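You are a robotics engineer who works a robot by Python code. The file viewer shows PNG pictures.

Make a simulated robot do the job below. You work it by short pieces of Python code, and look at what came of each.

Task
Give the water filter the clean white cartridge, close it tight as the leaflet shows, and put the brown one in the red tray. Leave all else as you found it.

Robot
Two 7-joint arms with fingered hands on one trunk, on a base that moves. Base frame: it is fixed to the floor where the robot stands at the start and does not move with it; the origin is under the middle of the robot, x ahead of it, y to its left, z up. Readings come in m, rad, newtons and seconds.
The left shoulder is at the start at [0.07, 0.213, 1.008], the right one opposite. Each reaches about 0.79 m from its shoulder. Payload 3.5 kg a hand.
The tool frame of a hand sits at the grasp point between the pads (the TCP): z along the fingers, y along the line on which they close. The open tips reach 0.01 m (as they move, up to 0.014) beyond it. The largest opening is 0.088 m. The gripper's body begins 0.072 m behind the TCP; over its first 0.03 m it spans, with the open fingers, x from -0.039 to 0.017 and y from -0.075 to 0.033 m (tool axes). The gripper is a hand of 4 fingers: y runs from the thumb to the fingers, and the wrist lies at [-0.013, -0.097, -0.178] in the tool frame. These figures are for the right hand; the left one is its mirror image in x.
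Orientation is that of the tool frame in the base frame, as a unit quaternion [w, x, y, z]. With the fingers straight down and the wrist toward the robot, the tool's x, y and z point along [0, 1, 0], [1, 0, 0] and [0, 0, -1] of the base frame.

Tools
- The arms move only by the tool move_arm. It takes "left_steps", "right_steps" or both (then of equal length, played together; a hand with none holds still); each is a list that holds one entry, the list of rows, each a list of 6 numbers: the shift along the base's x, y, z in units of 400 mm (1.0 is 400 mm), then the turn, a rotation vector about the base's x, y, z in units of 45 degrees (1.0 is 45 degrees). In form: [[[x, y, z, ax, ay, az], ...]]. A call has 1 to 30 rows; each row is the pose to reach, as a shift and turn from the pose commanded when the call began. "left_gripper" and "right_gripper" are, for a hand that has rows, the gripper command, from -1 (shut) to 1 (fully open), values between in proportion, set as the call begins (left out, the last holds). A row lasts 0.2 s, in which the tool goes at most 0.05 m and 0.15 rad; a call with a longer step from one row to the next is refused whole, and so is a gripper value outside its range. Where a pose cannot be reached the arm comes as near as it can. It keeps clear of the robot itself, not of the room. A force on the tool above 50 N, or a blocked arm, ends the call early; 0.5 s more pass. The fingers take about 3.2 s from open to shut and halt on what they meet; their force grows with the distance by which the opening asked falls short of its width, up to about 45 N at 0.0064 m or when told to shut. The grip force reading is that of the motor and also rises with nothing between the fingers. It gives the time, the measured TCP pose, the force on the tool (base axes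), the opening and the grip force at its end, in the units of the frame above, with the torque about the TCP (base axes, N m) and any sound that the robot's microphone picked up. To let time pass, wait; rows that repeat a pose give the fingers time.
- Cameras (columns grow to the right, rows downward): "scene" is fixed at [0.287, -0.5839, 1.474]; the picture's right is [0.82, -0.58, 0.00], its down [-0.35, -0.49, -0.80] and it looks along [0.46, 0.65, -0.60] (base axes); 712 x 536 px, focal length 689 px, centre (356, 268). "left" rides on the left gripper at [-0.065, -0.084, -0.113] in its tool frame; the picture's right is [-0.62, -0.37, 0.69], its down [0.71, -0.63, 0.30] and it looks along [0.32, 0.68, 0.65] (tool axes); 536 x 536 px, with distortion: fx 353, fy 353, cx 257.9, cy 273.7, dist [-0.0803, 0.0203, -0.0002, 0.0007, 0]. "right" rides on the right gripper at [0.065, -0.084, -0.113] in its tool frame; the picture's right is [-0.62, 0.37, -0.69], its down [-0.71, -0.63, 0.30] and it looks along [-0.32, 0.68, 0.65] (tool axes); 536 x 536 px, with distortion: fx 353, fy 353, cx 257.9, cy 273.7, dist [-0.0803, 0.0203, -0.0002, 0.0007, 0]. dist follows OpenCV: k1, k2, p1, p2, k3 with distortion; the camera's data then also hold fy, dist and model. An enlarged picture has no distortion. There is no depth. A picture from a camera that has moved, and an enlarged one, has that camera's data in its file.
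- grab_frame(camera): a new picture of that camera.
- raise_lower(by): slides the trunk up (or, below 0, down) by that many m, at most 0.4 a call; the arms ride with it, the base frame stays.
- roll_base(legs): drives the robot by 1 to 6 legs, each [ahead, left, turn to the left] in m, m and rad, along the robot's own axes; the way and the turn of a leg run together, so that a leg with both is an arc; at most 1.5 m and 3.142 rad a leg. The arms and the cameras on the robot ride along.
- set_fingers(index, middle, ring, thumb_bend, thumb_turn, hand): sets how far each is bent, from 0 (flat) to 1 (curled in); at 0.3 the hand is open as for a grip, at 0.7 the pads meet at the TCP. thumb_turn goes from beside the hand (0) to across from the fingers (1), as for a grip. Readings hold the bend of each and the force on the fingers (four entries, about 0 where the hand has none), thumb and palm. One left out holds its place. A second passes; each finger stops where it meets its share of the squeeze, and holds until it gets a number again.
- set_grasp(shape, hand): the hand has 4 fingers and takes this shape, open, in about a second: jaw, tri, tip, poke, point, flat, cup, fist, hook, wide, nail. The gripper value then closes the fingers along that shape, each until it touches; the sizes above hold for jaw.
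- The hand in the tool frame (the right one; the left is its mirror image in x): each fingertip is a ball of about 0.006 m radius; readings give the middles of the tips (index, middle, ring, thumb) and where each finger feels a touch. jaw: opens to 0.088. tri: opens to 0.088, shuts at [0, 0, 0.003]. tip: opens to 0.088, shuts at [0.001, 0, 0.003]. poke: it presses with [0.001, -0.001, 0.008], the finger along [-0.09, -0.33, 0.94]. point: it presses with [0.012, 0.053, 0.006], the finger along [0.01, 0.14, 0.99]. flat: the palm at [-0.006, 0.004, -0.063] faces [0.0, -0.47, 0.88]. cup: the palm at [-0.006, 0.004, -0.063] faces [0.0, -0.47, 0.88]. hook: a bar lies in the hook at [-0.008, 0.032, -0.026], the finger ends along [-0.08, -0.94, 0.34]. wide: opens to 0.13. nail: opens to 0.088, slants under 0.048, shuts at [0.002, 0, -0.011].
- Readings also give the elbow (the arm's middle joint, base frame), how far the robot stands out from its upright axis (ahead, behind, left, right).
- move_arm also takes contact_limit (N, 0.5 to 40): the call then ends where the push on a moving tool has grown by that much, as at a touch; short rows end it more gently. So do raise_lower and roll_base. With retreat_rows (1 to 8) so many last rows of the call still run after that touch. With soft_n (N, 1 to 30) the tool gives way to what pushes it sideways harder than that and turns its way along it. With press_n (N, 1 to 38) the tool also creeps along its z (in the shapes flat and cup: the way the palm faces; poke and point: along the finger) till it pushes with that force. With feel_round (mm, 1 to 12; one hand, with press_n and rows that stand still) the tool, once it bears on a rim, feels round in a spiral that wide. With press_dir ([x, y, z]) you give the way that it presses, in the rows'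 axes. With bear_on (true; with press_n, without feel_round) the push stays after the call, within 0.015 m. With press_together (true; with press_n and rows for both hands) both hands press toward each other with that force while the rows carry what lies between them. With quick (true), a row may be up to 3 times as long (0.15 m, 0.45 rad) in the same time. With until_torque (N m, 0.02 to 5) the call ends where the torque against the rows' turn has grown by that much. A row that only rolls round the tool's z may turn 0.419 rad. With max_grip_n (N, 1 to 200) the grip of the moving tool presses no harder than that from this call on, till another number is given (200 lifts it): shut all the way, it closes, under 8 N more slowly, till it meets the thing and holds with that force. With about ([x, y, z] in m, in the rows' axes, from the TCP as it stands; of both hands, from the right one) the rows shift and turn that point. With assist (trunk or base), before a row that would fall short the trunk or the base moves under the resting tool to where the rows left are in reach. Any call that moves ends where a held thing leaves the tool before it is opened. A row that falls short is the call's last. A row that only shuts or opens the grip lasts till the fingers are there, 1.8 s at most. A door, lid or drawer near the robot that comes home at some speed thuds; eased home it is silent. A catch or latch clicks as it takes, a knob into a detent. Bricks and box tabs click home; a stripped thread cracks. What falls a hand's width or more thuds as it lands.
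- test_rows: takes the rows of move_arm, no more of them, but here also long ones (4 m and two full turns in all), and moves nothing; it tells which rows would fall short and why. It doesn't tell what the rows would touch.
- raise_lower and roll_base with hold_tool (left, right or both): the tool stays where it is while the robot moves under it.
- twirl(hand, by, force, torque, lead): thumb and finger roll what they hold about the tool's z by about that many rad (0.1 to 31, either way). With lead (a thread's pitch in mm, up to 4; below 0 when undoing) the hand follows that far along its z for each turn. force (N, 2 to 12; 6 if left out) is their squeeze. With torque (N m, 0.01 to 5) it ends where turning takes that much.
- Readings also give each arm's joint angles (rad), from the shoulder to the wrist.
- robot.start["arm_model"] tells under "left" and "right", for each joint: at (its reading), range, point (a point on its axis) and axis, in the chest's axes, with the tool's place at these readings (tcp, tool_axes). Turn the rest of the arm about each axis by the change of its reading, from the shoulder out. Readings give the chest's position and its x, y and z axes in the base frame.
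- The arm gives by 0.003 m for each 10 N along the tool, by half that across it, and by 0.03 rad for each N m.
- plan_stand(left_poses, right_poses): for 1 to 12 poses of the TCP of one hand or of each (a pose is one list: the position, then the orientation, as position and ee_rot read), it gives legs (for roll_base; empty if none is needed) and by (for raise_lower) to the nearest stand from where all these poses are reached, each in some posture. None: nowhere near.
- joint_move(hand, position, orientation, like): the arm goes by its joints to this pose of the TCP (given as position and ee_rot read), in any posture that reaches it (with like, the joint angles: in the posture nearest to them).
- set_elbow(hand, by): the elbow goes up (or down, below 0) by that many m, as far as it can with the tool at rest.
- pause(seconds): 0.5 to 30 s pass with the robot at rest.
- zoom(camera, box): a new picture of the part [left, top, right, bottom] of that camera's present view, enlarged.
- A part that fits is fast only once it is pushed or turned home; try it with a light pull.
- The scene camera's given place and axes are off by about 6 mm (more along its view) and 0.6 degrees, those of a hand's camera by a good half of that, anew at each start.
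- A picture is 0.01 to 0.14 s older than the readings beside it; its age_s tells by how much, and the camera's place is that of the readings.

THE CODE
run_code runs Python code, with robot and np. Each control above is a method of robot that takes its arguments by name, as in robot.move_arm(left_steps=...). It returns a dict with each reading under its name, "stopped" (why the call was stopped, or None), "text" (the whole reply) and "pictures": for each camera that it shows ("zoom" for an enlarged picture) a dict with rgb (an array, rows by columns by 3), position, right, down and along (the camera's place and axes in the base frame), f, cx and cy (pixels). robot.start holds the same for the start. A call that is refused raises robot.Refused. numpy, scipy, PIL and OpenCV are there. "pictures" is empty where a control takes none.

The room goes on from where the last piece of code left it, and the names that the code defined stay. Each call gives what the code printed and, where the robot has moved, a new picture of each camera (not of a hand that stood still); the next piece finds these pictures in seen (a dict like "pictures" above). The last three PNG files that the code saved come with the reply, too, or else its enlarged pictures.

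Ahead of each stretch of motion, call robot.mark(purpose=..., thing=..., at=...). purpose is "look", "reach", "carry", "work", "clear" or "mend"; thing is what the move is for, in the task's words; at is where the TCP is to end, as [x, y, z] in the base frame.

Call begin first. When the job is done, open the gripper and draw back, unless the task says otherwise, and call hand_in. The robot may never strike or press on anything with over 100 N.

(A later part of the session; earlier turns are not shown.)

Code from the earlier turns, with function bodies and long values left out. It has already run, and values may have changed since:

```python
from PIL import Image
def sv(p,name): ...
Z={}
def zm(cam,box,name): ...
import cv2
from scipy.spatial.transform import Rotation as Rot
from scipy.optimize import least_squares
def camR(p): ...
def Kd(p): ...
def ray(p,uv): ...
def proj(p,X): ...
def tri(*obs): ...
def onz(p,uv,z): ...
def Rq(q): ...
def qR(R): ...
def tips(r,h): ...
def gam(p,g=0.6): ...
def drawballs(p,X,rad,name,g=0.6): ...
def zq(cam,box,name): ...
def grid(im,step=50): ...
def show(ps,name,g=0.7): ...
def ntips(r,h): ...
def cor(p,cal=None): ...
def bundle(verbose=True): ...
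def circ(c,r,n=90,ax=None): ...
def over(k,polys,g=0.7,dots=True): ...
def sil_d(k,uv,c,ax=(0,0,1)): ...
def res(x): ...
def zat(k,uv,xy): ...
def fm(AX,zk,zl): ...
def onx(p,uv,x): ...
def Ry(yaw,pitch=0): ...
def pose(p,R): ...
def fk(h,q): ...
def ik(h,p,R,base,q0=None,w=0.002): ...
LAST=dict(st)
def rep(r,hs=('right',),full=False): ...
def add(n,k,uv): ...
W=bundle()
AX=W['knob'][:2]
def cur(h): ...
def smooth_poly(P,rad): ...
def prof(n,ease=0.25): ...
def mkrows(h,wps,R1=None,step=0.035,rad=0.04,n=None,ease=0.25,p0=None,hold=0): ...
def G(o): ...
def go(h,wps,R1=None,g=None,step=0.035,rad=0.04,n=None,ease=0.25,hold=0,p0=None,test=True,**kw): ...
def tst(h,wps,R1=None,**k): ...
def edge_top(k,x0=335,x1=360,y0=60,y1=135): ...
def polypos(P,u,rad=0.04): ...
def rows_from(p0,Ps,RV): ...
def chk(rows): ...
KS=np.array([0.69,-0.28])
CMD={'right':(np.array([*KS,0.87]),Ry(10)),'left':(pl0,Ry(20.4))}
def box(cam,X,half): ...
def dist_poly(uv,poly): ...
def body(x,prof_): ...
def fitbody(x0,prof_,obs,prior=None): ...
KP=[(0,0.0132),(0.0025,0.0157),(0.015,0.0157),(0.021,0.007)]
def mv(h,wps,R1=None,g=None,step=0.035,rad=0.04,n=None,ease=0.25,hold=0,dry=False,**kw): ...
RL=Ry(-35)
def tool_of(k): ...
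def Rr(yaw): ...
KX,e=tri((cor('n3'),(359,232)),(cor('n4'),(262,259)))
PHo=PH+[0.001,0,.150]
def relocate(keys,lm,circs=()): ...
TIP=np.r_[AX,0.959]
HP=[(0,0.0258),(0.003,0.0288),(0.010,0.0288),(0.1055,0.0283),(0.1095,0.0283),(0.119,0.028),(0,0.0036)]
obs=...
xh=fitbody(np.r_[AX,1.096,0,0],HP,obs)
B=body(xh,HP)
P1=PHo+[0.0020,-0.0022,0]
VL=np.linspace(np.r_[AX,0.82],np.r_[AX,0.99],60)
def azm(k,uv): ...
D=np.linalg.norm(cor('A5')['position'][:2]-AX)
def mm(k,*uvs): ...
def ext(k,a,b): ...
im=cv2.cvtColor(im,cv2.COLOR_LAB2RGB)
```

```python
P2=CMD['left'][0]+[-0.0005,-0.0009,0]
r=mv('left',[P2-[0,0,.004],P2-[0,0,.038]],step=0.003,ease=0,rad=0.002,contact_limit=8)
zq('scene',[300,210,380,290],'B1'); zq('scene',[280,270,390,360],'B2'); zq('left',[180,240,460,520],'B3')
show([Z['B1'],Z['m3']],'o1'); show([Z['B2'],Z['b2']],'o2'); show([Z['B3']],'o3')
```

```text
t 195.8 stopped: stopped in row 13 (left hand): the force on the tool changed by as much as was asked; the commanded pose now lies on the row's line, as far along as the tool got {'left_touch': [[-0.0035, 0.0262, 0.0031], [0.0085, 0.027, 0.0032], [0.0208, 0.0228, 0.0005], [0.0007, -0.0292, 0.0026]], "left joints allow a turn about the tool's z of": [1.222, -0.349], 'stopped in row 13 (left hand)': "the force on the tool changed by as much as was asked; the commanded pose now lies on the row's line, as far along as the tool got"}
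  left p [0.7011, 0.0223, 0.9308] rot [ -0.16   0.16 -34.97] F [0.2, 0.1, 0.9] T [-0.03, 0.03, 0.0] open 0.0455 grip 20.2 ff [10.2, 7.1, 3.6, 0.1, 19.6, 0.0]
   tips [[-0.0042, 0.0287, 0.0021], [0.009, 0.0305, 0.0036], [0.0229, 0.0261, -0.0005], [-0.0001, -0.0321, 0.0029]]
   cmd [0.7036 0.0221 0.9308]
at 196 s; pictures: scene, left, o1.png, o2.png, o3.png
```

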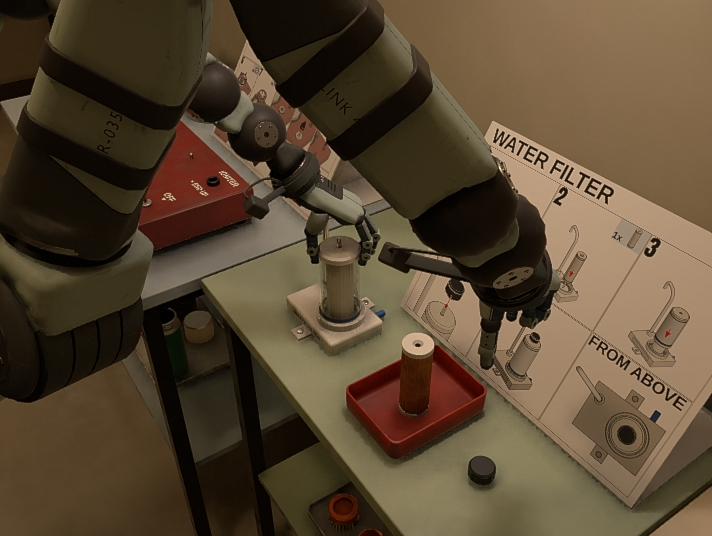

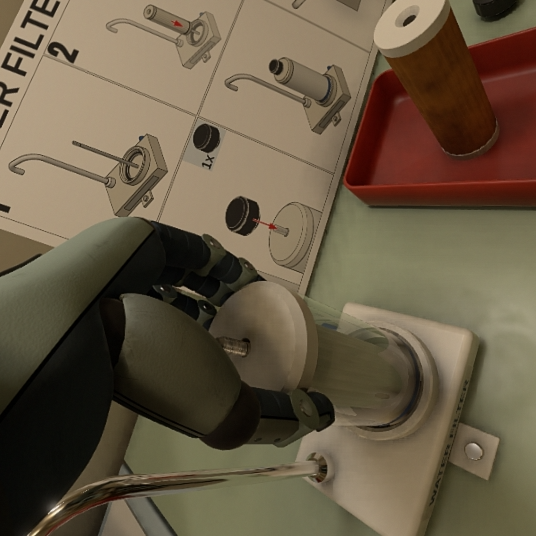

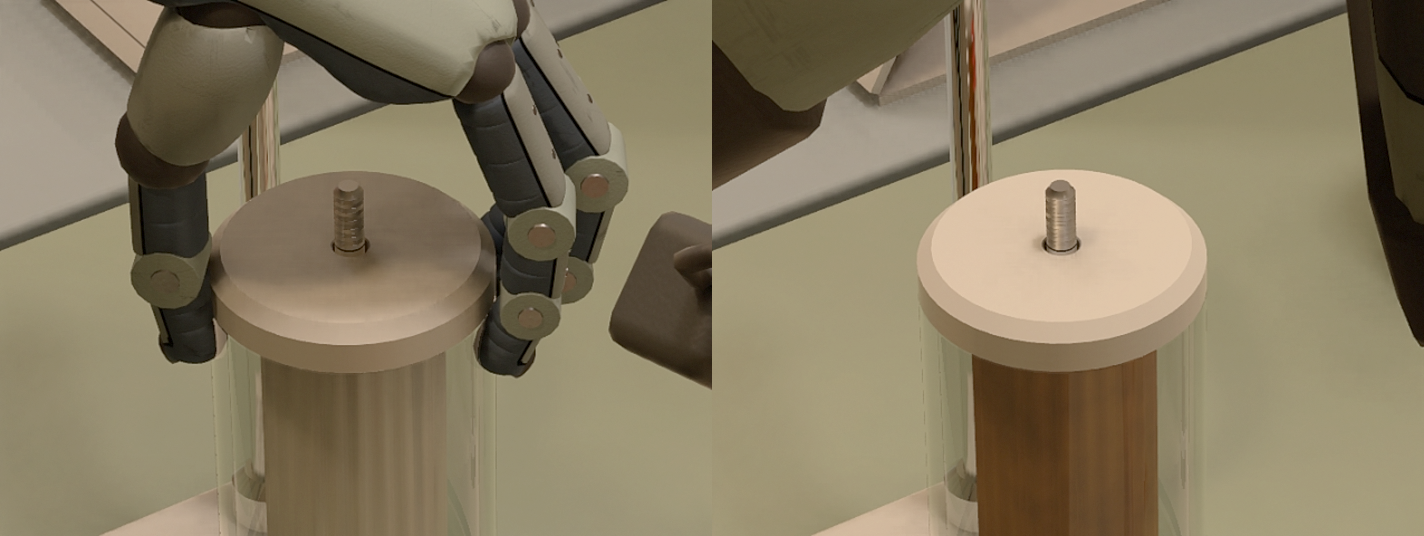

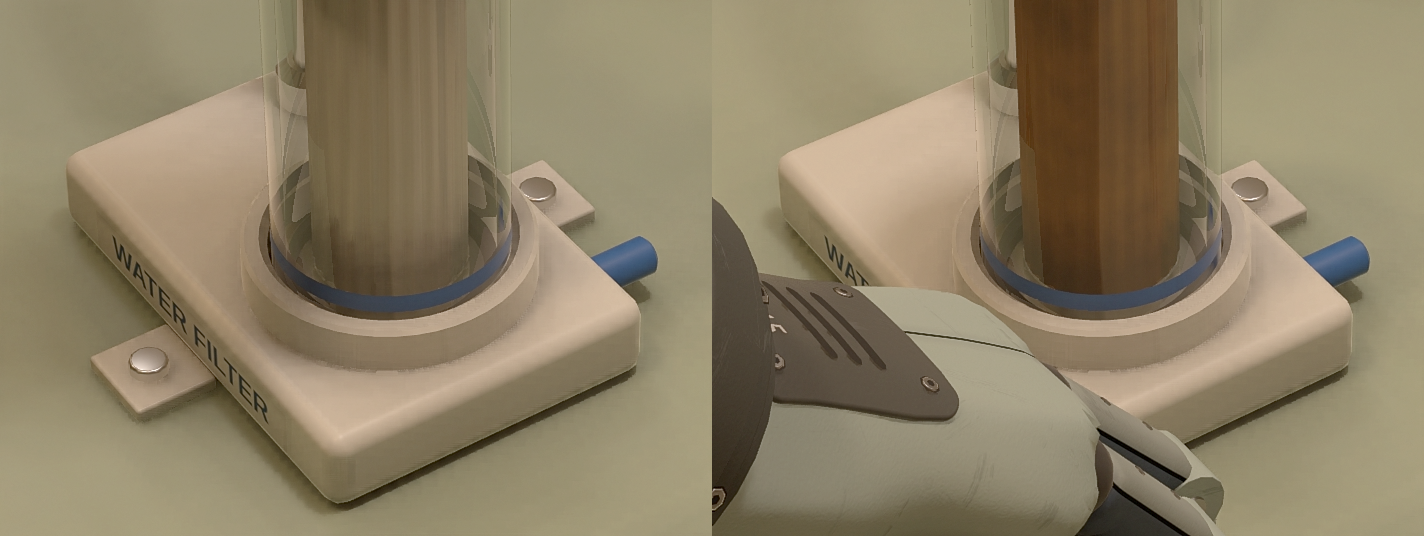

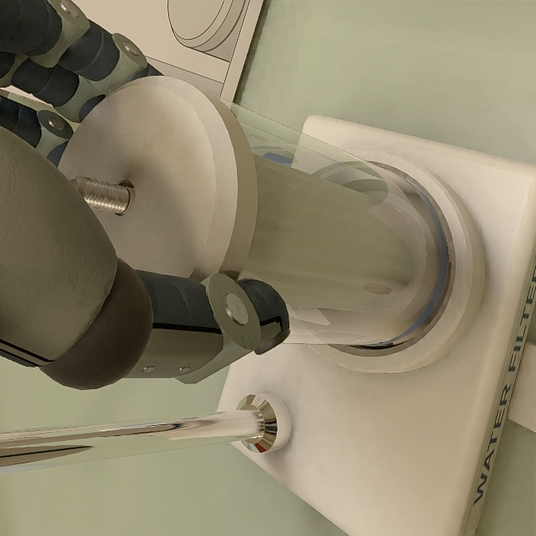

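```python
PP2=np.array([0.57,0.35,1.09]); PKn=np.array([0.6903,-0.2786,0.815])
CMD['right']=(np.array([0.6895,-0.2784,1.0206]),Ry(20))
pl=CMD['left'][0]
rl=mv('left',[pl+[0,0,.11],[0.645,0.10,1.07],PP2],n=18,rad=[0.04,0.05],dry='rows'); chk(rl)
rr=mv('right',[PKn+[0,0,.08],PKn],Ry(10),n=15,hold=3,dry='rows'); chk(rr)
t=robot.test_rows(right_steps=[rr],left_steps=[rl])['text']; print(t)
if t.startswith('every row'):
    robot.mark(purpose='clear',thing='housing of the water filter',at=PP2.tolist())
    r=mv('left',[pl],g=G(0.08),n=1)
    robot.mark(purpose='reach',thing='knob of the water filter',at=PKn.tolist())
    r=rep(robot.set_grasp(shape='tip',hand='right'))
    kk=zq('scene',box('scene',[*KS,0.81],45),'C0')
    dd=np.abs(np.asarray(kk['rgb']).astype(float).mean(2)<45).nonzero(); d0=(np.asarray(Z['n3']['rgb']).astype(float).mean(2)<45).nonzero()
    print('knob px now',np.median(dd[1]),np.median(dd[0]),'before',np.median(d0[1]),np.median(d0[0]))
    if abs(np.median(dd[1])-np.median(d0[1]))<15 and abs(np.median(dd[0])-np.median(d0[0]))<45:
        r=rep(robot.move_arm(right_steps=[rr],left_steps=[rl],right_gripper=G(0.052)),('right','left'))
        CMD['right']=(PKn,Ry(10)); CMD['left']=(PP2,RL)
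        zq('scene',box('scene',[*KS,0.82],45),'C1');zq('right',[160,260,320,420],'C2')
        T=[[t_] for t_ in tips(LAST,'right')[[0,3]]]; print(tool_of('C2')[0])
        show([over('C1',body(np.r_[KX[:2],0.821,0,0],KP[:3])+T),over('C2',body(np.r_[KX[:2],0.821,0,0],KP[:3])+T)],'o1')
```

```text
n 18 max step 0.03402614981003504 max turn 0.0
n 18 max step 0.01824873540397916 max turn 0.015491088035452632
every row is in reach
left fingertips at the last pose, as now bent (base frame): [[0.588, 0.33, 1.085], [0.598, 0.34, 1.085], [0.602, 0.355, 1.088], [0.541, 0.369, 1.085]]
right fingertips at the last pose, as now bent (base frame): [[0.724, -0.264, 0.813], [0.726, -0.279, 0.813], [0.688, -0.3, 0.863], [0.653, -0.285, 0.814]]
t 197.2 stopped: None {'left_mean force': [0.39, -0.07, 0.58], 'right_mean force': [-0.21, 0.18, -0.08], "left joints allow a turn about the tool's z of": [1.222, -0.349]}
  left p [0.7, 0.0222, 0.9299] rot [  0.     0.16 -35.08] F [-0.2, -0.9, 0.0] T [0.01, -0.01, 0.0] open 0.0803 grip 0.0 ff [0.0, 0.1, 0.1, 0.0, 0.1, 0.1]
   tips [[-0.006, 0.046, 0.0028], [0.0102, 0.0465, 0.0024], [0.023, 0.0452, 0.0008], [-0.0006, -0.0468, 0.0022]]
   cmd [0.7036 0.0221 0.9308]
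t 198.1 stopped: None {}
  right p [0.6896, -0.2774, 1.021] rot [ 0.16  0.   20.04] F [-0.4, -0.3, -0.3] T [0.0, -0.01, 0.0] open 0.0815 grip 0.1 ff [0.0, 0.1, 0.0, 0.0, 0.0, 0.0]
   tips [[0.0002, 0.0477, 0.002], [-0.0082, -0.0034, -0.0375], [-0.0206, -0.0056, -0.047], [-0.0001, -0.0498, 0.0018]]
knob px now 179.0 98.0 before 307.0 220.0
at 199 s; pictures: scene, right, left, 201_zoom.png
```

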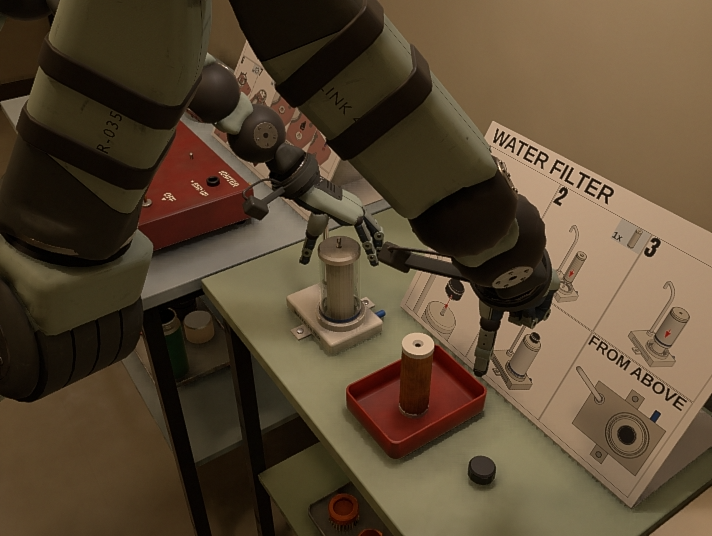

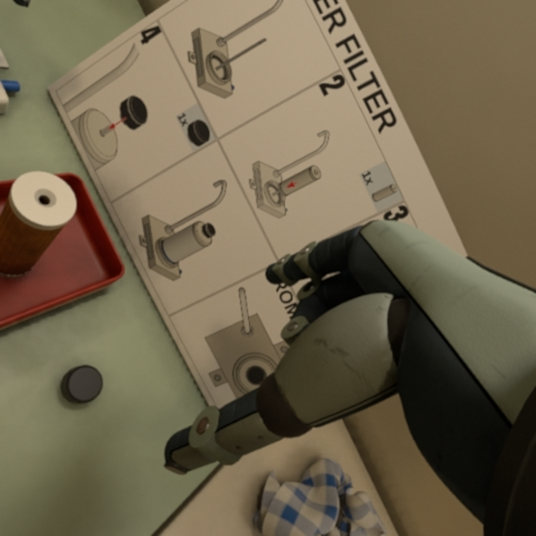

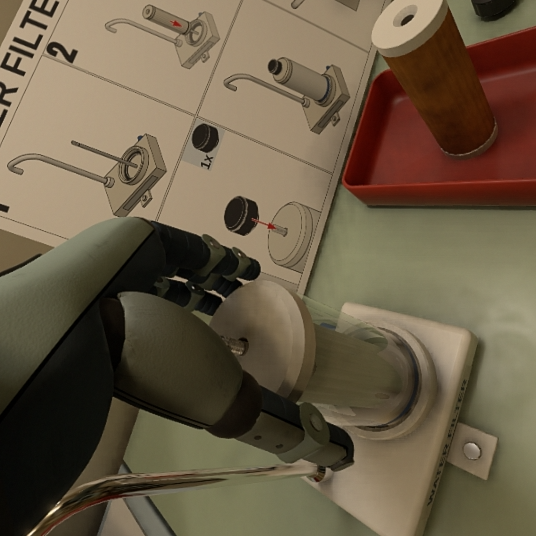

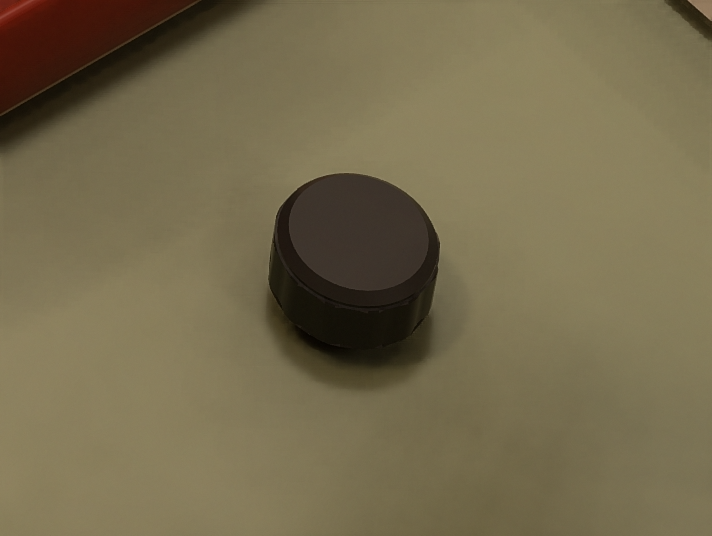

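```python
robot.mark(purpose='reach',thing='knob of the water filter',at=PKn.tolist())
r=rep(robot.move_arm(right_steps=[rr],left_steps=[rl],right_gripper=G(0.052)),('right','left'))
CMD['right']=(PKn,Ry(10)); CMD['left']=(PP2,RL)
zq('scene',box('scene',[*KS,0.82],45),'C1');zq('right',[160,260,320,420],'C2')
T=[[t_] for t_ in tips(LAST,'right')[[0,3]]]; print(tool_of('C2')[0])
show([over('C1',body(np.r_[KX[:2],0.821,0,0],KP[:3])+T),over('C2',body(np.r_[KX[:2],0.821,0,0],KP[:3])+T)],'o1')
show([Z['C2'],Z['l2']],'o2')
```

```text
t 203.4 stopped: None {"left joints allow a turn about the tool's z of": [3.142, -2.793], "right joints allow a turn about the tool's z of": [4.363, -3.491]}
  right p [0.6904, -0.2783, 0.8169] rot [0.24 0.41 9.9 ] F [0.6, 0.1, 0.0] T [-0.01, 0.04, 0.01] open 0.0524 grip 0.1 ff [0.0, 0.1, 0.0, 0.0, 0.1, 0.0]
   tips [[0.0003, 0.0317, 0.0038], [-0.0067, -0.0031, -0.0402], [-0.0208, -0.0067, -0.0457], [-0.0006, -0.0314, 0.0021]]
  left p [0.5674, 0.3514, 1.0884] rot [ -0.16   0.16 -35.08] F [0.1, 0.9, -0.2] T [-0.01, -0.01, 0.02] open 0.08 grip 0.1 ff [0.1, 0.1, 0.0, 0.0, 0.1, 0.0]
   tips [[-0.006, 0.046, 0.0028], [0.0099, 0.0462, 0.0031], [0.023, 0.0452, 0.0008], [-0.0006, -0.0468, 0.0022]]
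[ 0.6888 -0.2792  0.8157]
at 203 s; pictures: scene, right, left, o1.png, o2.png
```

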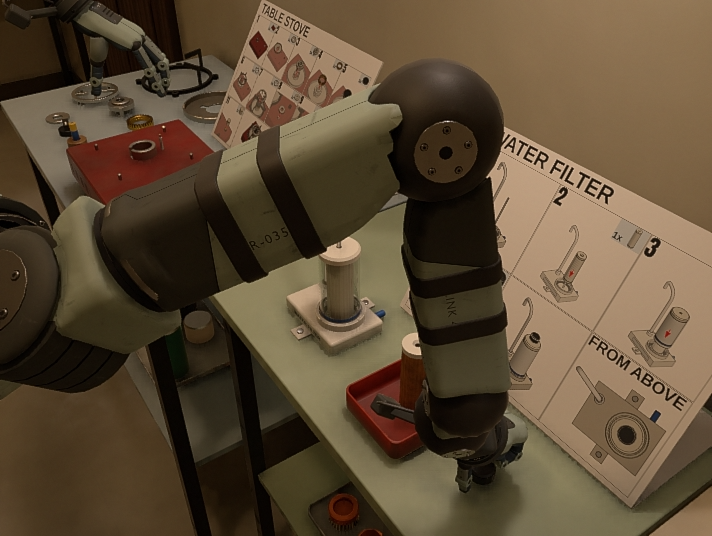

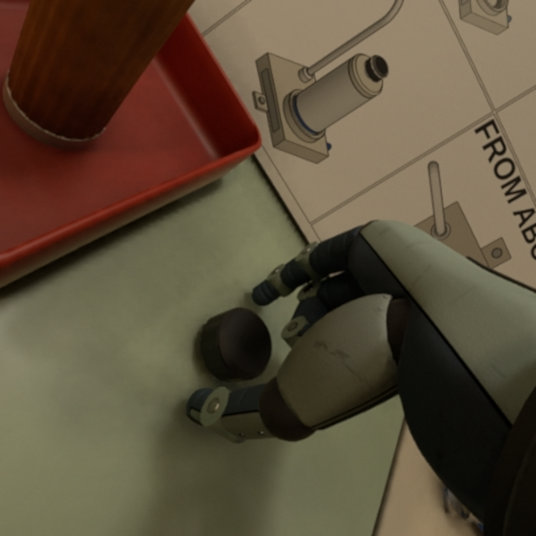

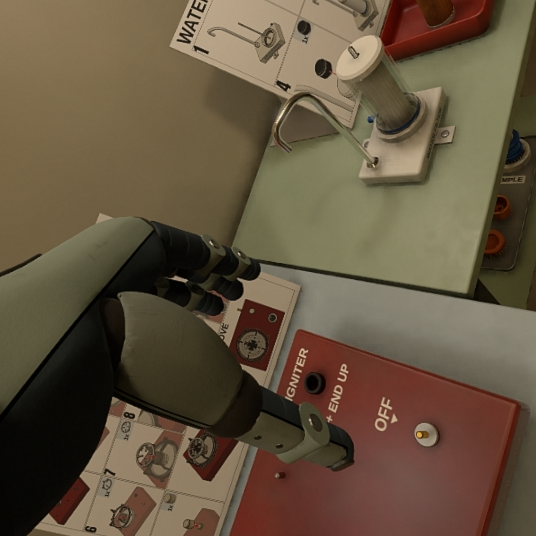

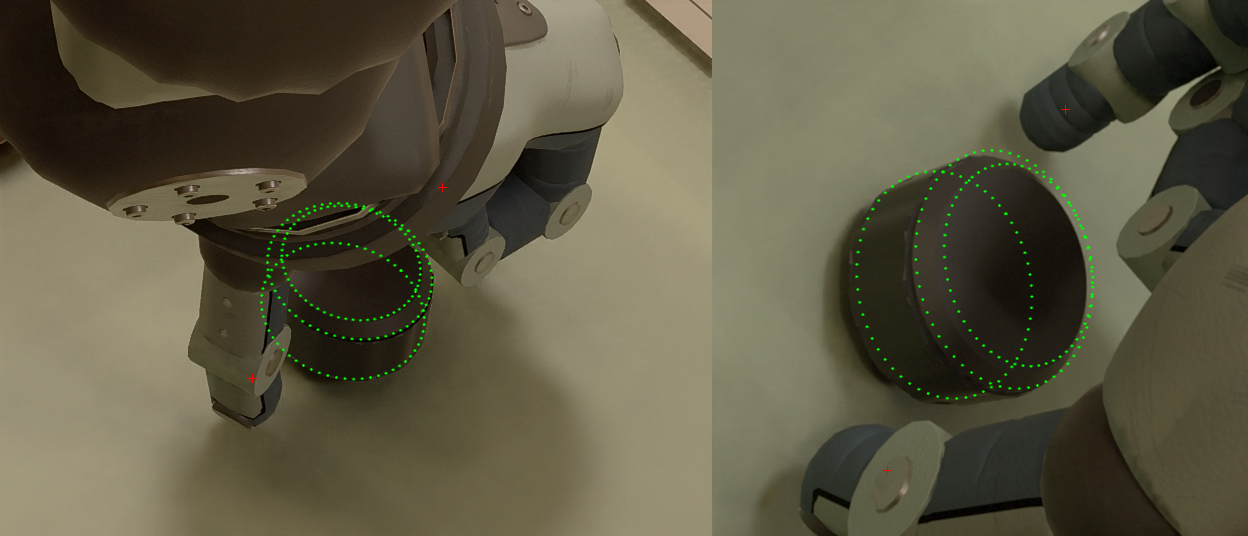

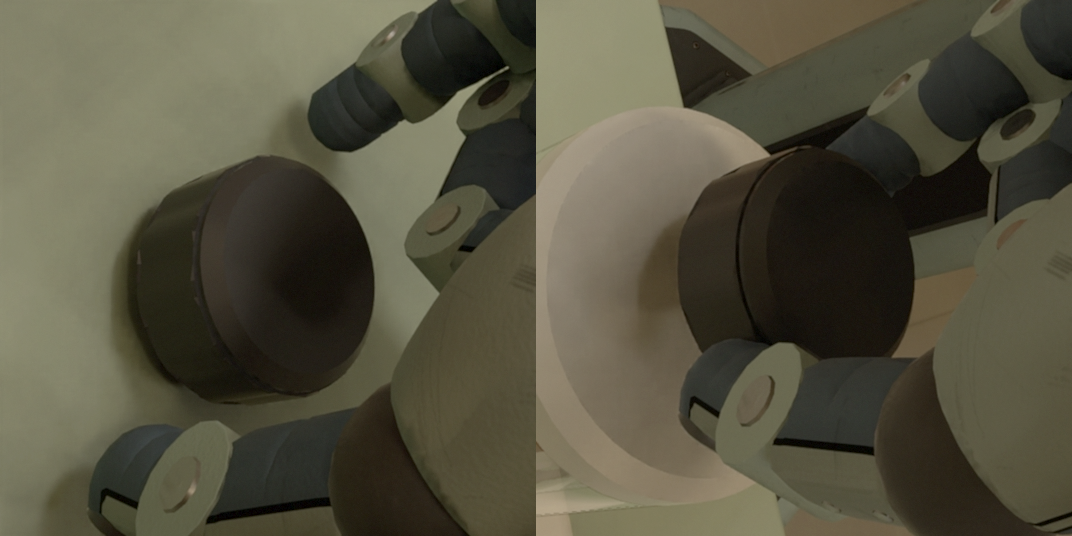

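```python
PG=PKn+[-0.0007,-0.0004,-0.0004]
PT_=np.array([*AX,0.983])
v=np.r_[0.005,0.010,0.014,np.ones(22)*0.0175,0.015,0.012,0.009,0.006,0.004]; u=np.cumsum(v)/v.sum()
Pr=polypos([PG,[PG[0],PG[1],1.0],PT_+[0,0,.035],PT_],u,[0.09,0.02])
w=np.r_[0.0,0.15,0.45,0.8,np.ones(22),0.8,0.5,0.25,0.1]; uw=np.cumsum(w)/w.sum()
Rm=cur('right')[1]; fix=(Ry(10)*Rm.inv()).as_rotvec()
RV=[]
for x in uw:
    q=(Rot.from_rotvec([0,0,x*np.radians(185)])*Rot.from_rotvec(fix*x)).as_quat(); q=q*np.sign(q[2]) if abs(q[2])>1e-6 else q
    s_=np.linalg.norm(q[:3]); RV.append(q[:3]/s_*2*np.arctan2(s_,q[3]) if s_>1e-9 else np.zeros(3))
rowsK=rows_from(PG,Pr,RV); chk(rowsK)
t=robot.test_rows(right_steps=[rowsK])['text']; print(t)
if t.startswith('every row'):
    r=mv('right',[PG],n=2,g=-1,max_grip_n=10)
    if r['right_gripper_force']>5 and 0.02<r['right_opening']<0.033:
        robot.mark(purpose='carry',thing='knob of the water filter',at=[*AX,0.964])
        r=rep(robot.move_arm(right_steps=[rowsK])); print(r['right_joint angles'])
        CMD['right']=(PT_,Ry(195))
        print('tool z',cur('right')[1].apply([0,0,1]))
        zq('scene',[300,190,380,270],'D1');zq('right',[130,260,310,440],'D2');zq('left',box('left',[*AX,0.97],45),'D3');zq('right',[160,260,320,420],'D4')
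        show([Z['D1'],Z['D3']],'o1');show([Z['D2'],Z['D4']],'o2')
```

```text
n 30 max step 0.01861589976072357 max turn 0.12896509975755757
every row is in reach
right fingertips at the last pose, as now bent (base frame): [[0.673, 0.021, 0.98], [0.705, 0.037, 1.024], [0.704, 0.051, 1.03], [0.735, 0.038, 0.982]]
t 205.5 stopped: None {'right_touch': [[0.0, 0.0141, 0.0039], None, None, [0.0001, -0.0177, 0.0027]], "right joints allow a turn about the tool's z of": [4.363, -3.491]}
  right p [0.6896, -0.2806, 0.8153] rot [0.24 0.41 9.9 ] F [0.6, -0.5, 0.6] T [-0.03, 0.01, -0.01] open 0.0243 grip 10.0 ff [9.6, 0.0, 0.0, 0.1, 9.9, 0.0]
   tips [[-0.0001, 0.017, 0.0039], [-0.0073, -0.0035, -0.0467], [-0.021, -0.0064, -0.0506], [0.0003, -0.0206, 0.0019]]
   cmd [ 0.6896 -0.279   0.8146]
t 212.7 stopped: None {'right_touch': [[0.0003, 0.0139, 0.0043], None, None, [-0.0005, -0.0162, 0.0029]], "right joints allow a turn about the tool's z of": [3.665, -0.873]}
  right p [0.7024, 0.0291, 0.9836] rot [  -0.82    0.12 -164.79] F [-0.7, -0.1, -0.1] T [-0.02, 0.01, 0.01] open 0.0232 grip 9.6 ff [10.0, 0.0, 0.1, 0.0, 10.0, 0.1]
   tips [[-0.0005, 0.0176, 0.0036], [-0.0068, -0.0013, -0.049], [-0.021, -0.0031, -0.0546], [-0.0002, -0.02, 0.0029]]
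[1.972, 0.136, 0.262, 0.958, -1.004, -1.792, -1.916]
tool z [-0.01    0.0001 -0.9999]
at 213 s; pictures: scene, right, o1.png, o2.png
```

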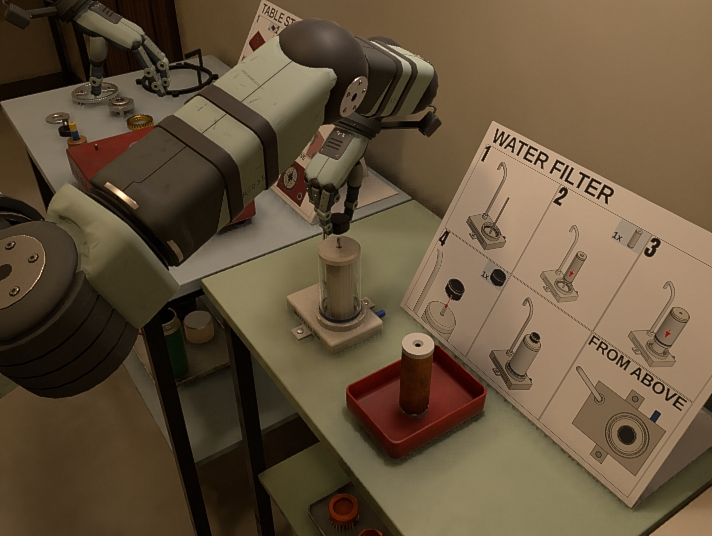

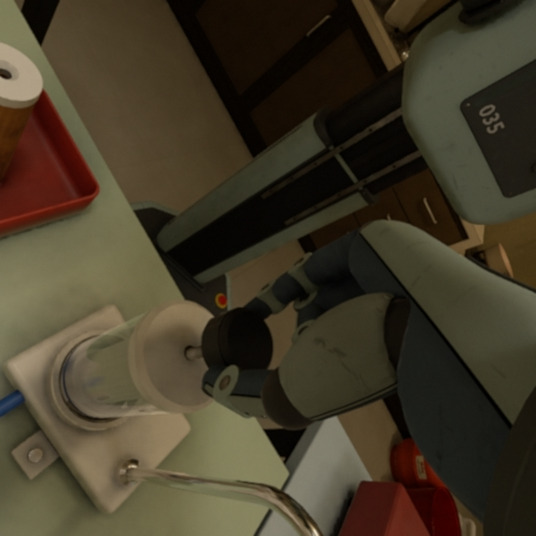

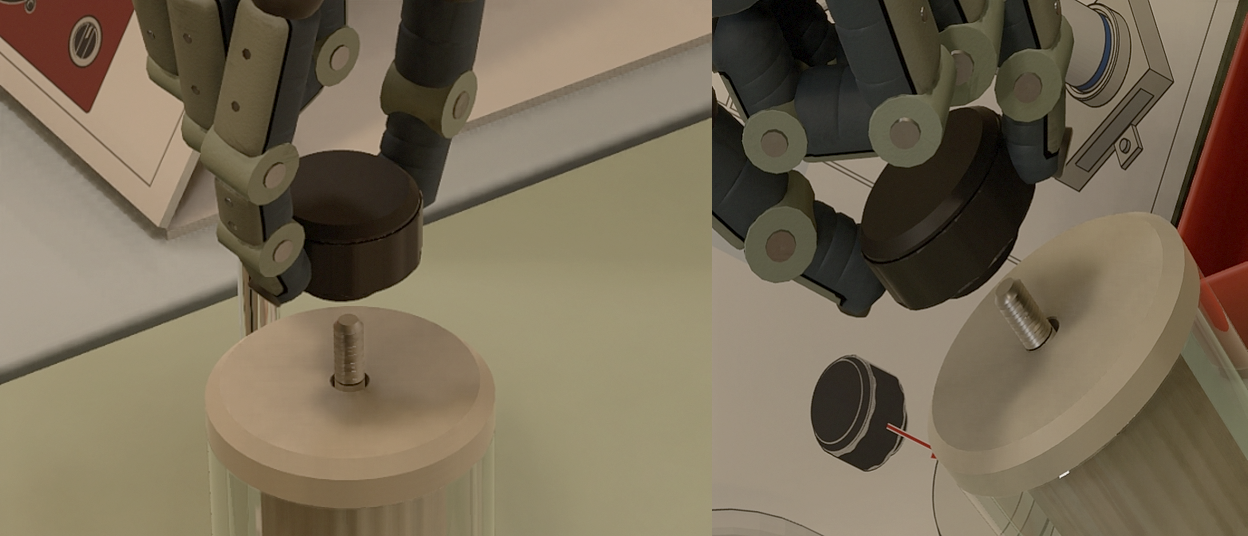

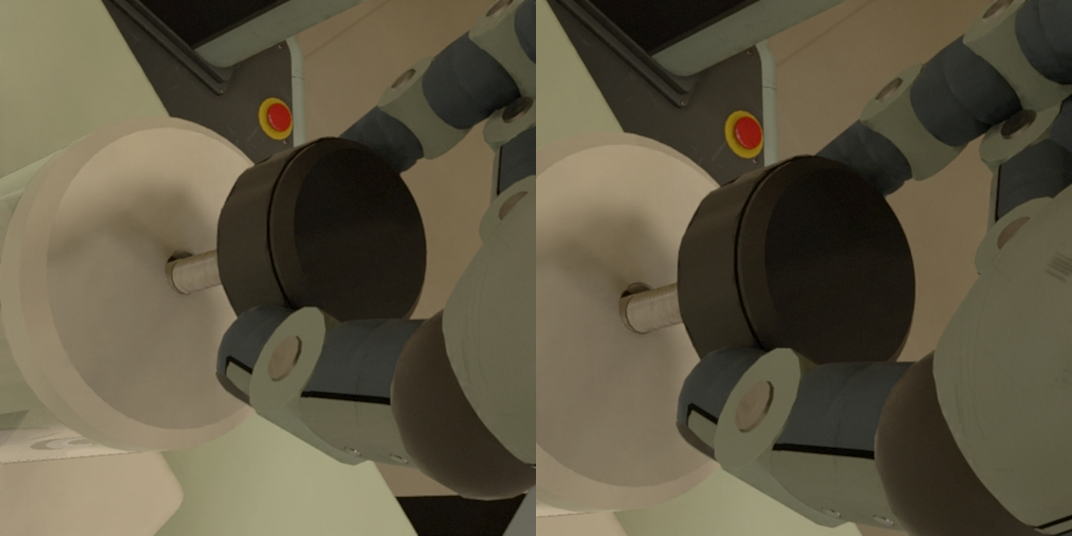

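```python
relocate(['D3'],[('D3',(296,286),TIP),('D3',(326,335),np.r_[AX,0.9448])])
relocate(['D2','D4'],[('D2',(185,276),np.r_[AX,0.9444])],[('D2',circ([*AX,0.9444],0.0258),[(47,285),(160,129),(150,431)])])
obs=[('D1','sil',[(422.5,210),(421,255),(340,150),(385,158),(345,300),(395,286)]),('D1',1,[(340,242),(390,233)]),
     ('D3',[0,1,2],[(149,235),(160,195),(165,275),(205,309),(280,275),(312,228),(322,190),(275,108)]),
     ('D2',[0,1,2],[(217,245),(230,192),(330,137),(385,160),(426,250),(412,312)]),('D2',0,[(295,235),(305,175),(308,290)])]
xk=fitbody(np.r_[AX,0.989,0,0],KP,obs); B=body(xk,KP); print('top off',(xk[:2]-AX)*1000,'bottom off',(B[3][:-1].mean(0)[:2]-AX)*1000,B[3][0,2])
show([over('D1',B+[[TIP]]),over('D3',B+[[TIP]])],'o1');show([over('D2',B+[[TIP]])],'o2')
```

```text
cam shift [ 0.0001  0.0012 -0.0001  0.0015  0.0013  0.0012] res [-2.6 -1.   2.7  1.2]
cam shift [-0.0005  0.0033 -0.001   0.002  -0.0003 -0.0012] res [-0.  -0.3  0.1  1.5  0.4]
fit [0.704  0.0305 0.9887] tilt deg [0.7836 0.7338] rms 1.74
top off [0.2763 1.654 ] bottom off [-0.0109  1.385 ] 0.9675983549247426
at 213 s; pictures: o1.png, o2.png
```

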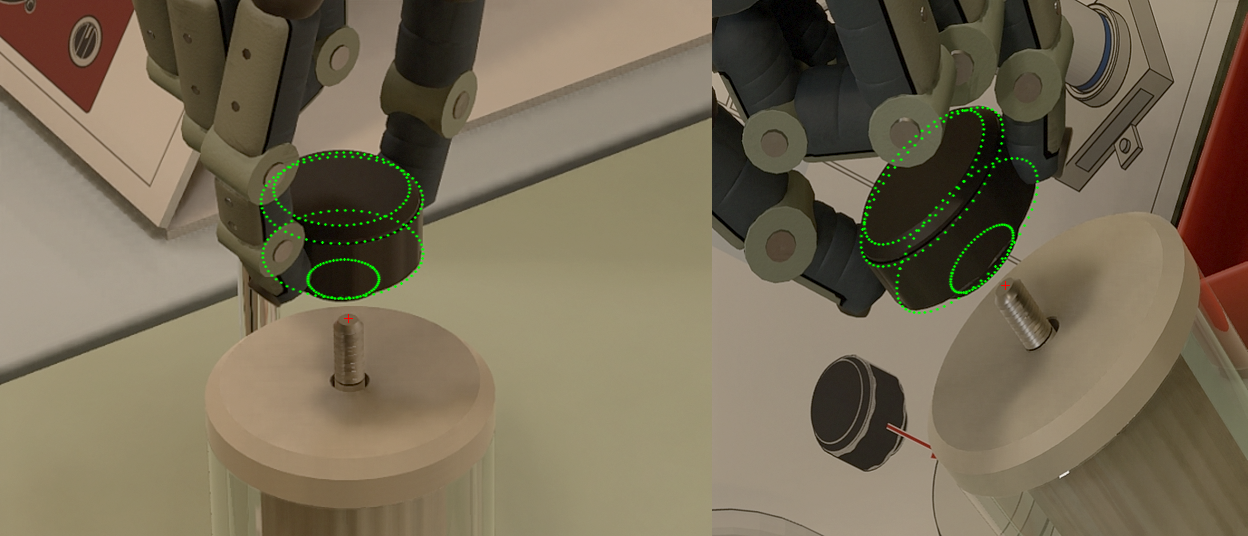

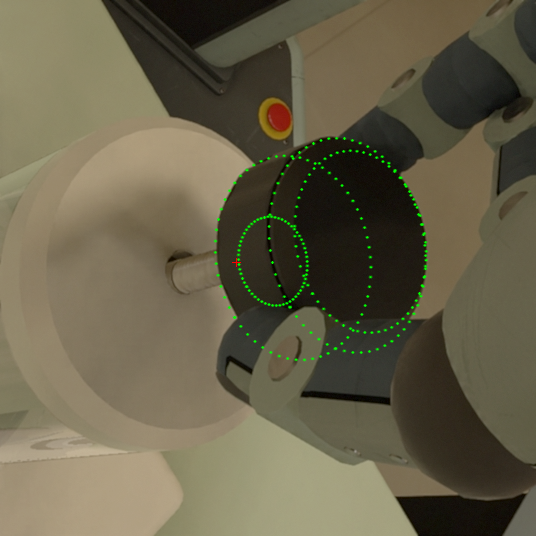

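```python
P3=PT_+[0.0001,-0.0014,0]
r=mv('right',[P3-[0,0,.004],P3-[0,0,.024]],step=0.002,ease=0,rad=0.002,contact_limit=3.5)
zq('scene',[300,210,380,290],'E1');zq('right',[160,260,320,420],'E2');zq('left',box('left',[*AX,0.96],45),'E3')
print('above start mm',(edge_top('b1')-edge_top('E1'))/4.19)
show([Z['E1'],Z['E2']],'o1');show([Z['E3']],'o2')
```

```text
t 215.9 stopped: stopped in row 13 (right hand): the force on the tool changed by as much as was asked; the commanded pose now lies on the row's line, as far along as the tool got {'right_touch': [[0.0002, 0.0156, 0.0039], None, None, [-0.0003, -0.0166, 0.0024]], "right joints allow a turn about the tool's z of": [3.491, -0.698], 'stopped in row 13 (right hand)': "the force on the tool changed by as much as was asked; the commanded pose now lies on the row's line, as far along as the tool got"}
  right p [0.7031, 0.0282, 0.964] rot [  -0.71    0.24 -164.79] F [-0.7, 0.2, 1.9] T [-0.01, -0.04, 0.0] open 0.0241 grip 10.1 ff [10.4, 0.0, 0.1, 0.0, 10.3, 0.0]
   tips [[-0.0005, 0.0176, 0.0036], [-0.0068, -0.0013, -0.049], [-0.021, -0.0031, -0.0546], [-0.0002, -0.0192, 0.0021]]
   cmd [0.7038 0.0275 0.964 ]
above start mm 4.087480778052603
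at 216 s; pictures: scene, right, o1.png, o2.png
```

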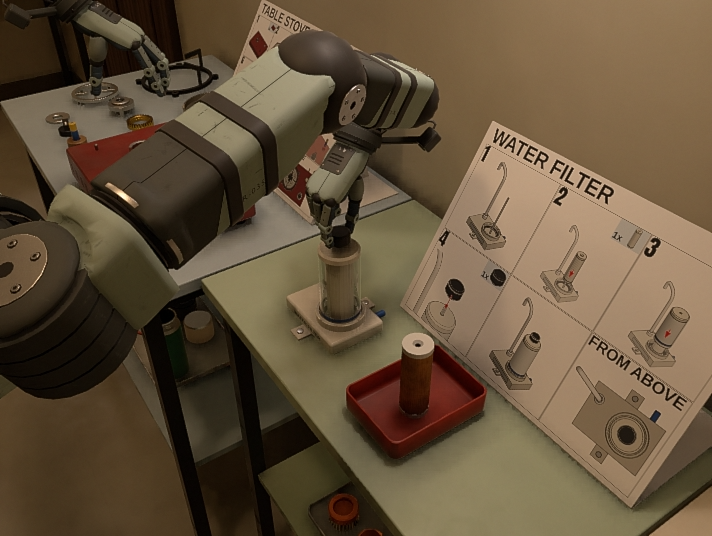

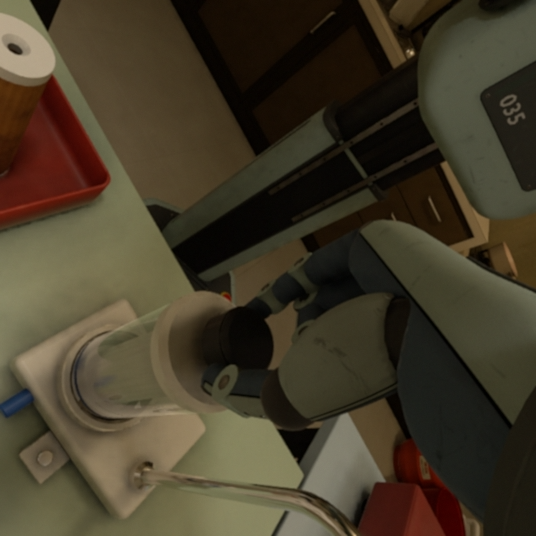

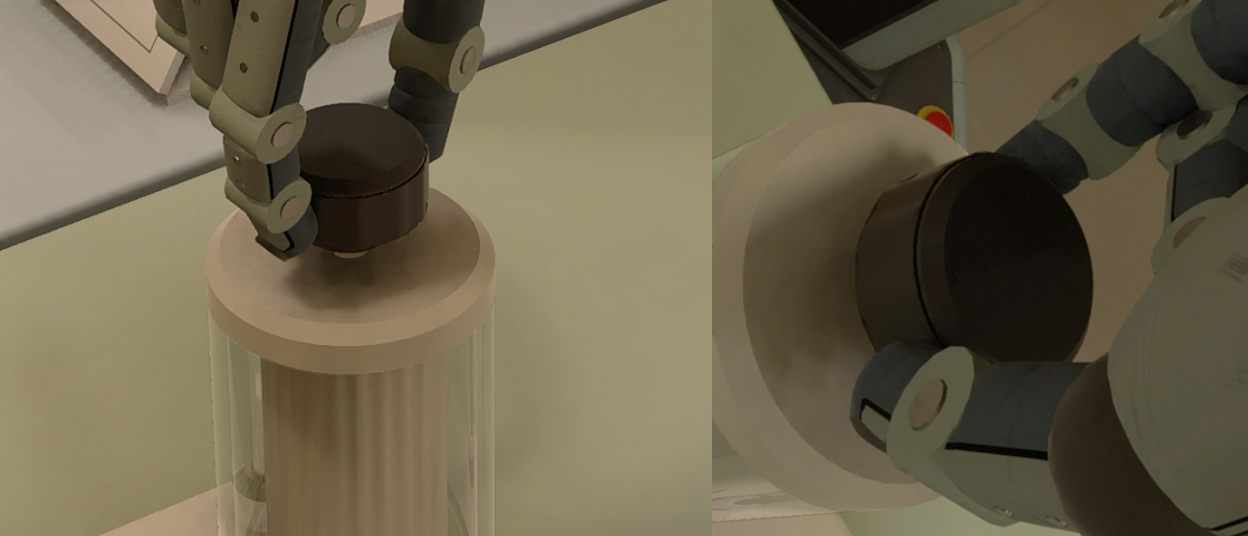

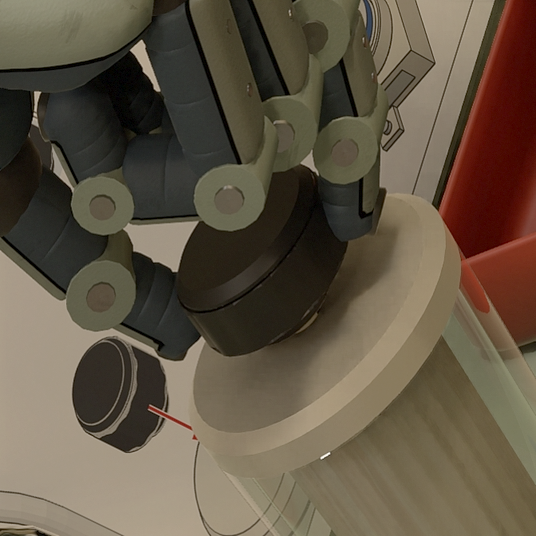

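```python
robot.mark(purpose='work',thing='knob of the water filter',at=[0.7037,0.028,0.960])
r=rep(robot.twirl(hand='right',by=6.6,force=10,lead=1.0,torque=0.2))
print(r['text'][-250:]); print(r['right_joint angles'])
zq('scene',[300,210,380,290],'F1');zq('right',[160,260,320,420],'F2');zq('left',box('left',[*AX,0.96],45),'F3')
print('above start mm',(edge_top('b1')-edge_top('F1'))/4.19)
show([Z['F1'],Z['F2']],'o1');show([Z['F3'],Z['E3']],'o2')
```

```text
t 236.4 stopped: None {'fingers rolled': 6.632, 'strokes': 10}
  right p [0.7037, 0.028, 0.9623] rot [  -0.71    0.24 -164.79] F [0.1, 0.5, -0.5] T [0.0, -0.01, -0.02] open 0.0291 grip 0.0 ff [0.0, 0.0, 0.0, 0.0, 0.1, 0.1]
   tips [[0.0067, 0.0209, 0.0037], [-0.0071, -0.0027, -0.0435], [-0.0209, -0.0048, -0.0498], [-0.0065, -0.0232, 0.0029]]
robot x, y, heading: [0.184, 0.0092, 0.358]
stands out: [0.655, 0.265, 0.464, 0.298]
chest position: [0.1866, 0.0092, 1.1605]
chest axes: [[0.9368, 0.3499, -0.0035], [-0.3499, 0.9368, -0.0006], [0.0031, 0.0018, 1.0]]
fingers rolled: 6.632
strokes: 10
[1.929, 0.117, 0.215, 0.934, -1.038, -1.749, -1.918]
above start mm 2.738493714076531
at 236 s; pictures: scene, right, o1.png, o2.png
```

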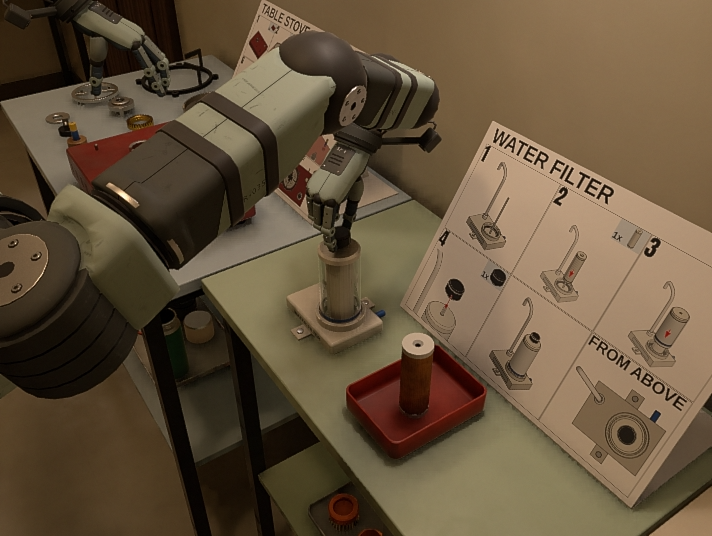

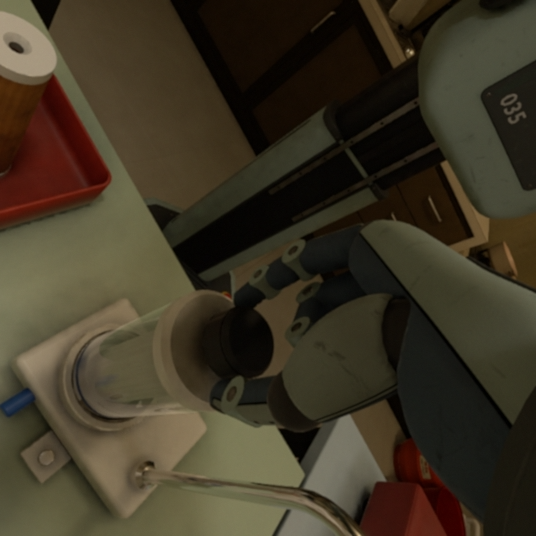

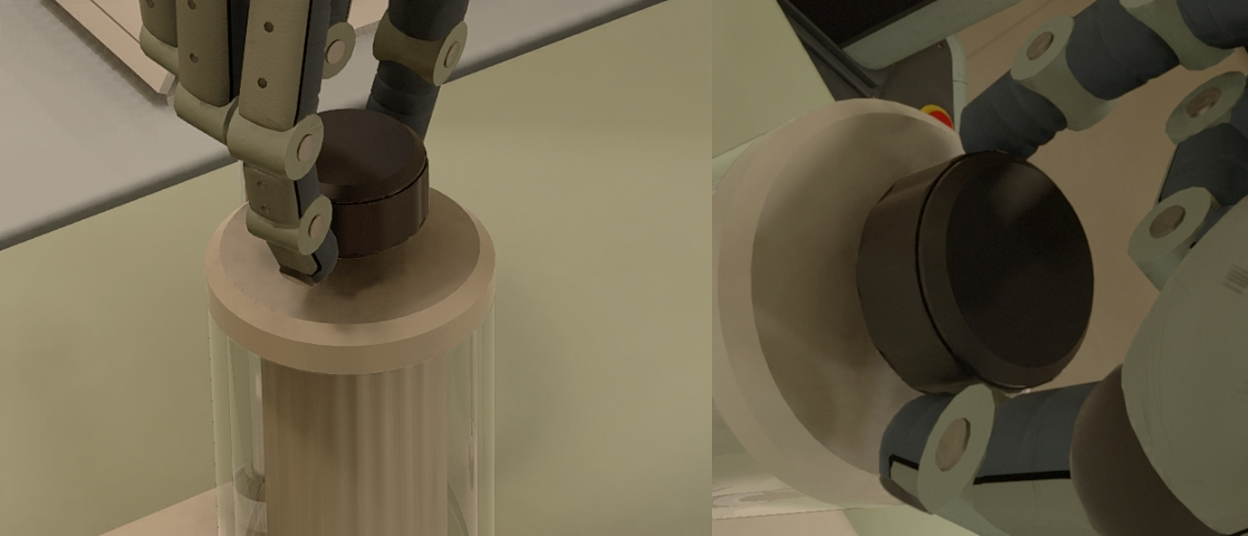

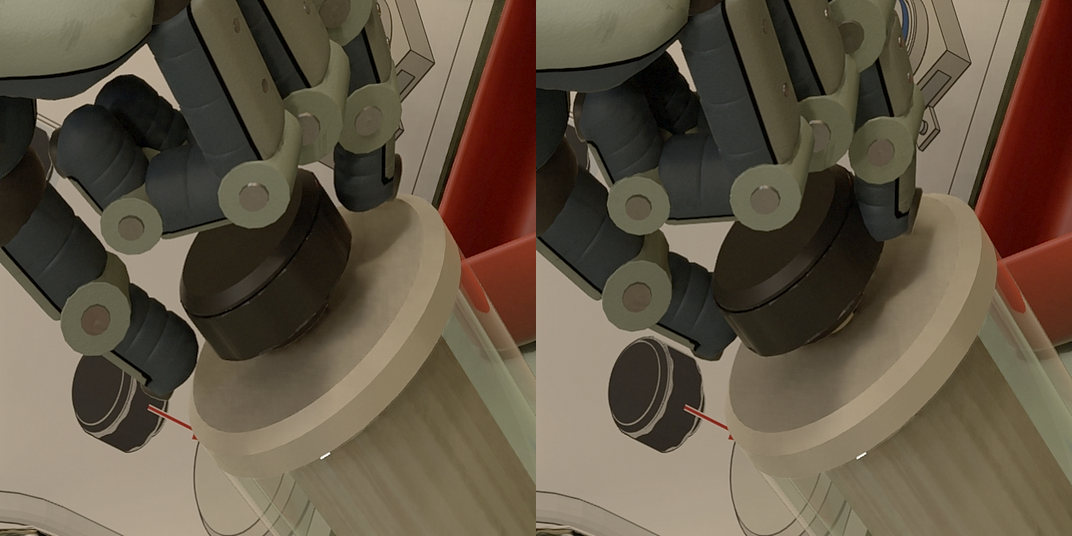

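```python
r=rep(robot.twirl(hand='right',by=24,force=10,lead=1.0,torque=0.2))
print(r['text'][-400:]); print(r['right_joint angles'])
zq('scene',[300,210,380,290],'G1');zq('right',[160,260,320,420],'G2');zq('left',box('left',[*AX,0.96],45),'G3')
print('above start mm',(edge_top('b1')-edge_top('G1'))/4.19)
show([Z['G1'],Z['b1']],'o1');show([Z['G3'],Z['G2']],'o2')
```

```text
t 296.1 stopped: the twist at the wrist rose to the torque asked for {'left_mean force': [0.25, 0.05, -0.15], 'right_mean force': [0.43, 0.13, -0.16], 'fingers rolled': 14.888, 'strokes': 23}
  right p [0.7025, 0.029, 0.9585] rot [  0.62   0.   137.13] F [0.0, -0.3, 0.6] T [0.01, 0.03, -0.03] open 0.036 grip 0.0 ff [0.0, 0.0, 0.0, 0.1, 0.1, 0.1]
   tips [[0.0007, 0.0233, 0.0035], [-0.0067, -0.0036, -0.0419], [-0.0206, -0.0055, -0.0493], [-0.0013, -0.0246, 0.0025]]
1.489]
right_elbow: [0.5838, -0.1415, 1.2984]
trunk travel left (down, up): [-0.724, 0.116]
robot x, y, heading: [0.184, 0.0092, 0.358]
stands out: [0.607, 0.265, 0.464, 0.351]
chest position: [0.1865, 0.0089, 1.1605]
chest axes: [[0.9367, 0.35, -0.0034], [-0.35, 0.9368, -0.0003], [0.0031, 0.0015, 1.0]]
fingers rolled: 14.888
strokes: 23
stopped: the twist at the wrist rose to the torque asked for
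[2.161, 0.22, -0.007, 1.353, -0.871, -1.04, -1.489]
above start mm 0.022991332840993663
at 296 s; pictures: scene, right, o1.png, o2.png
```

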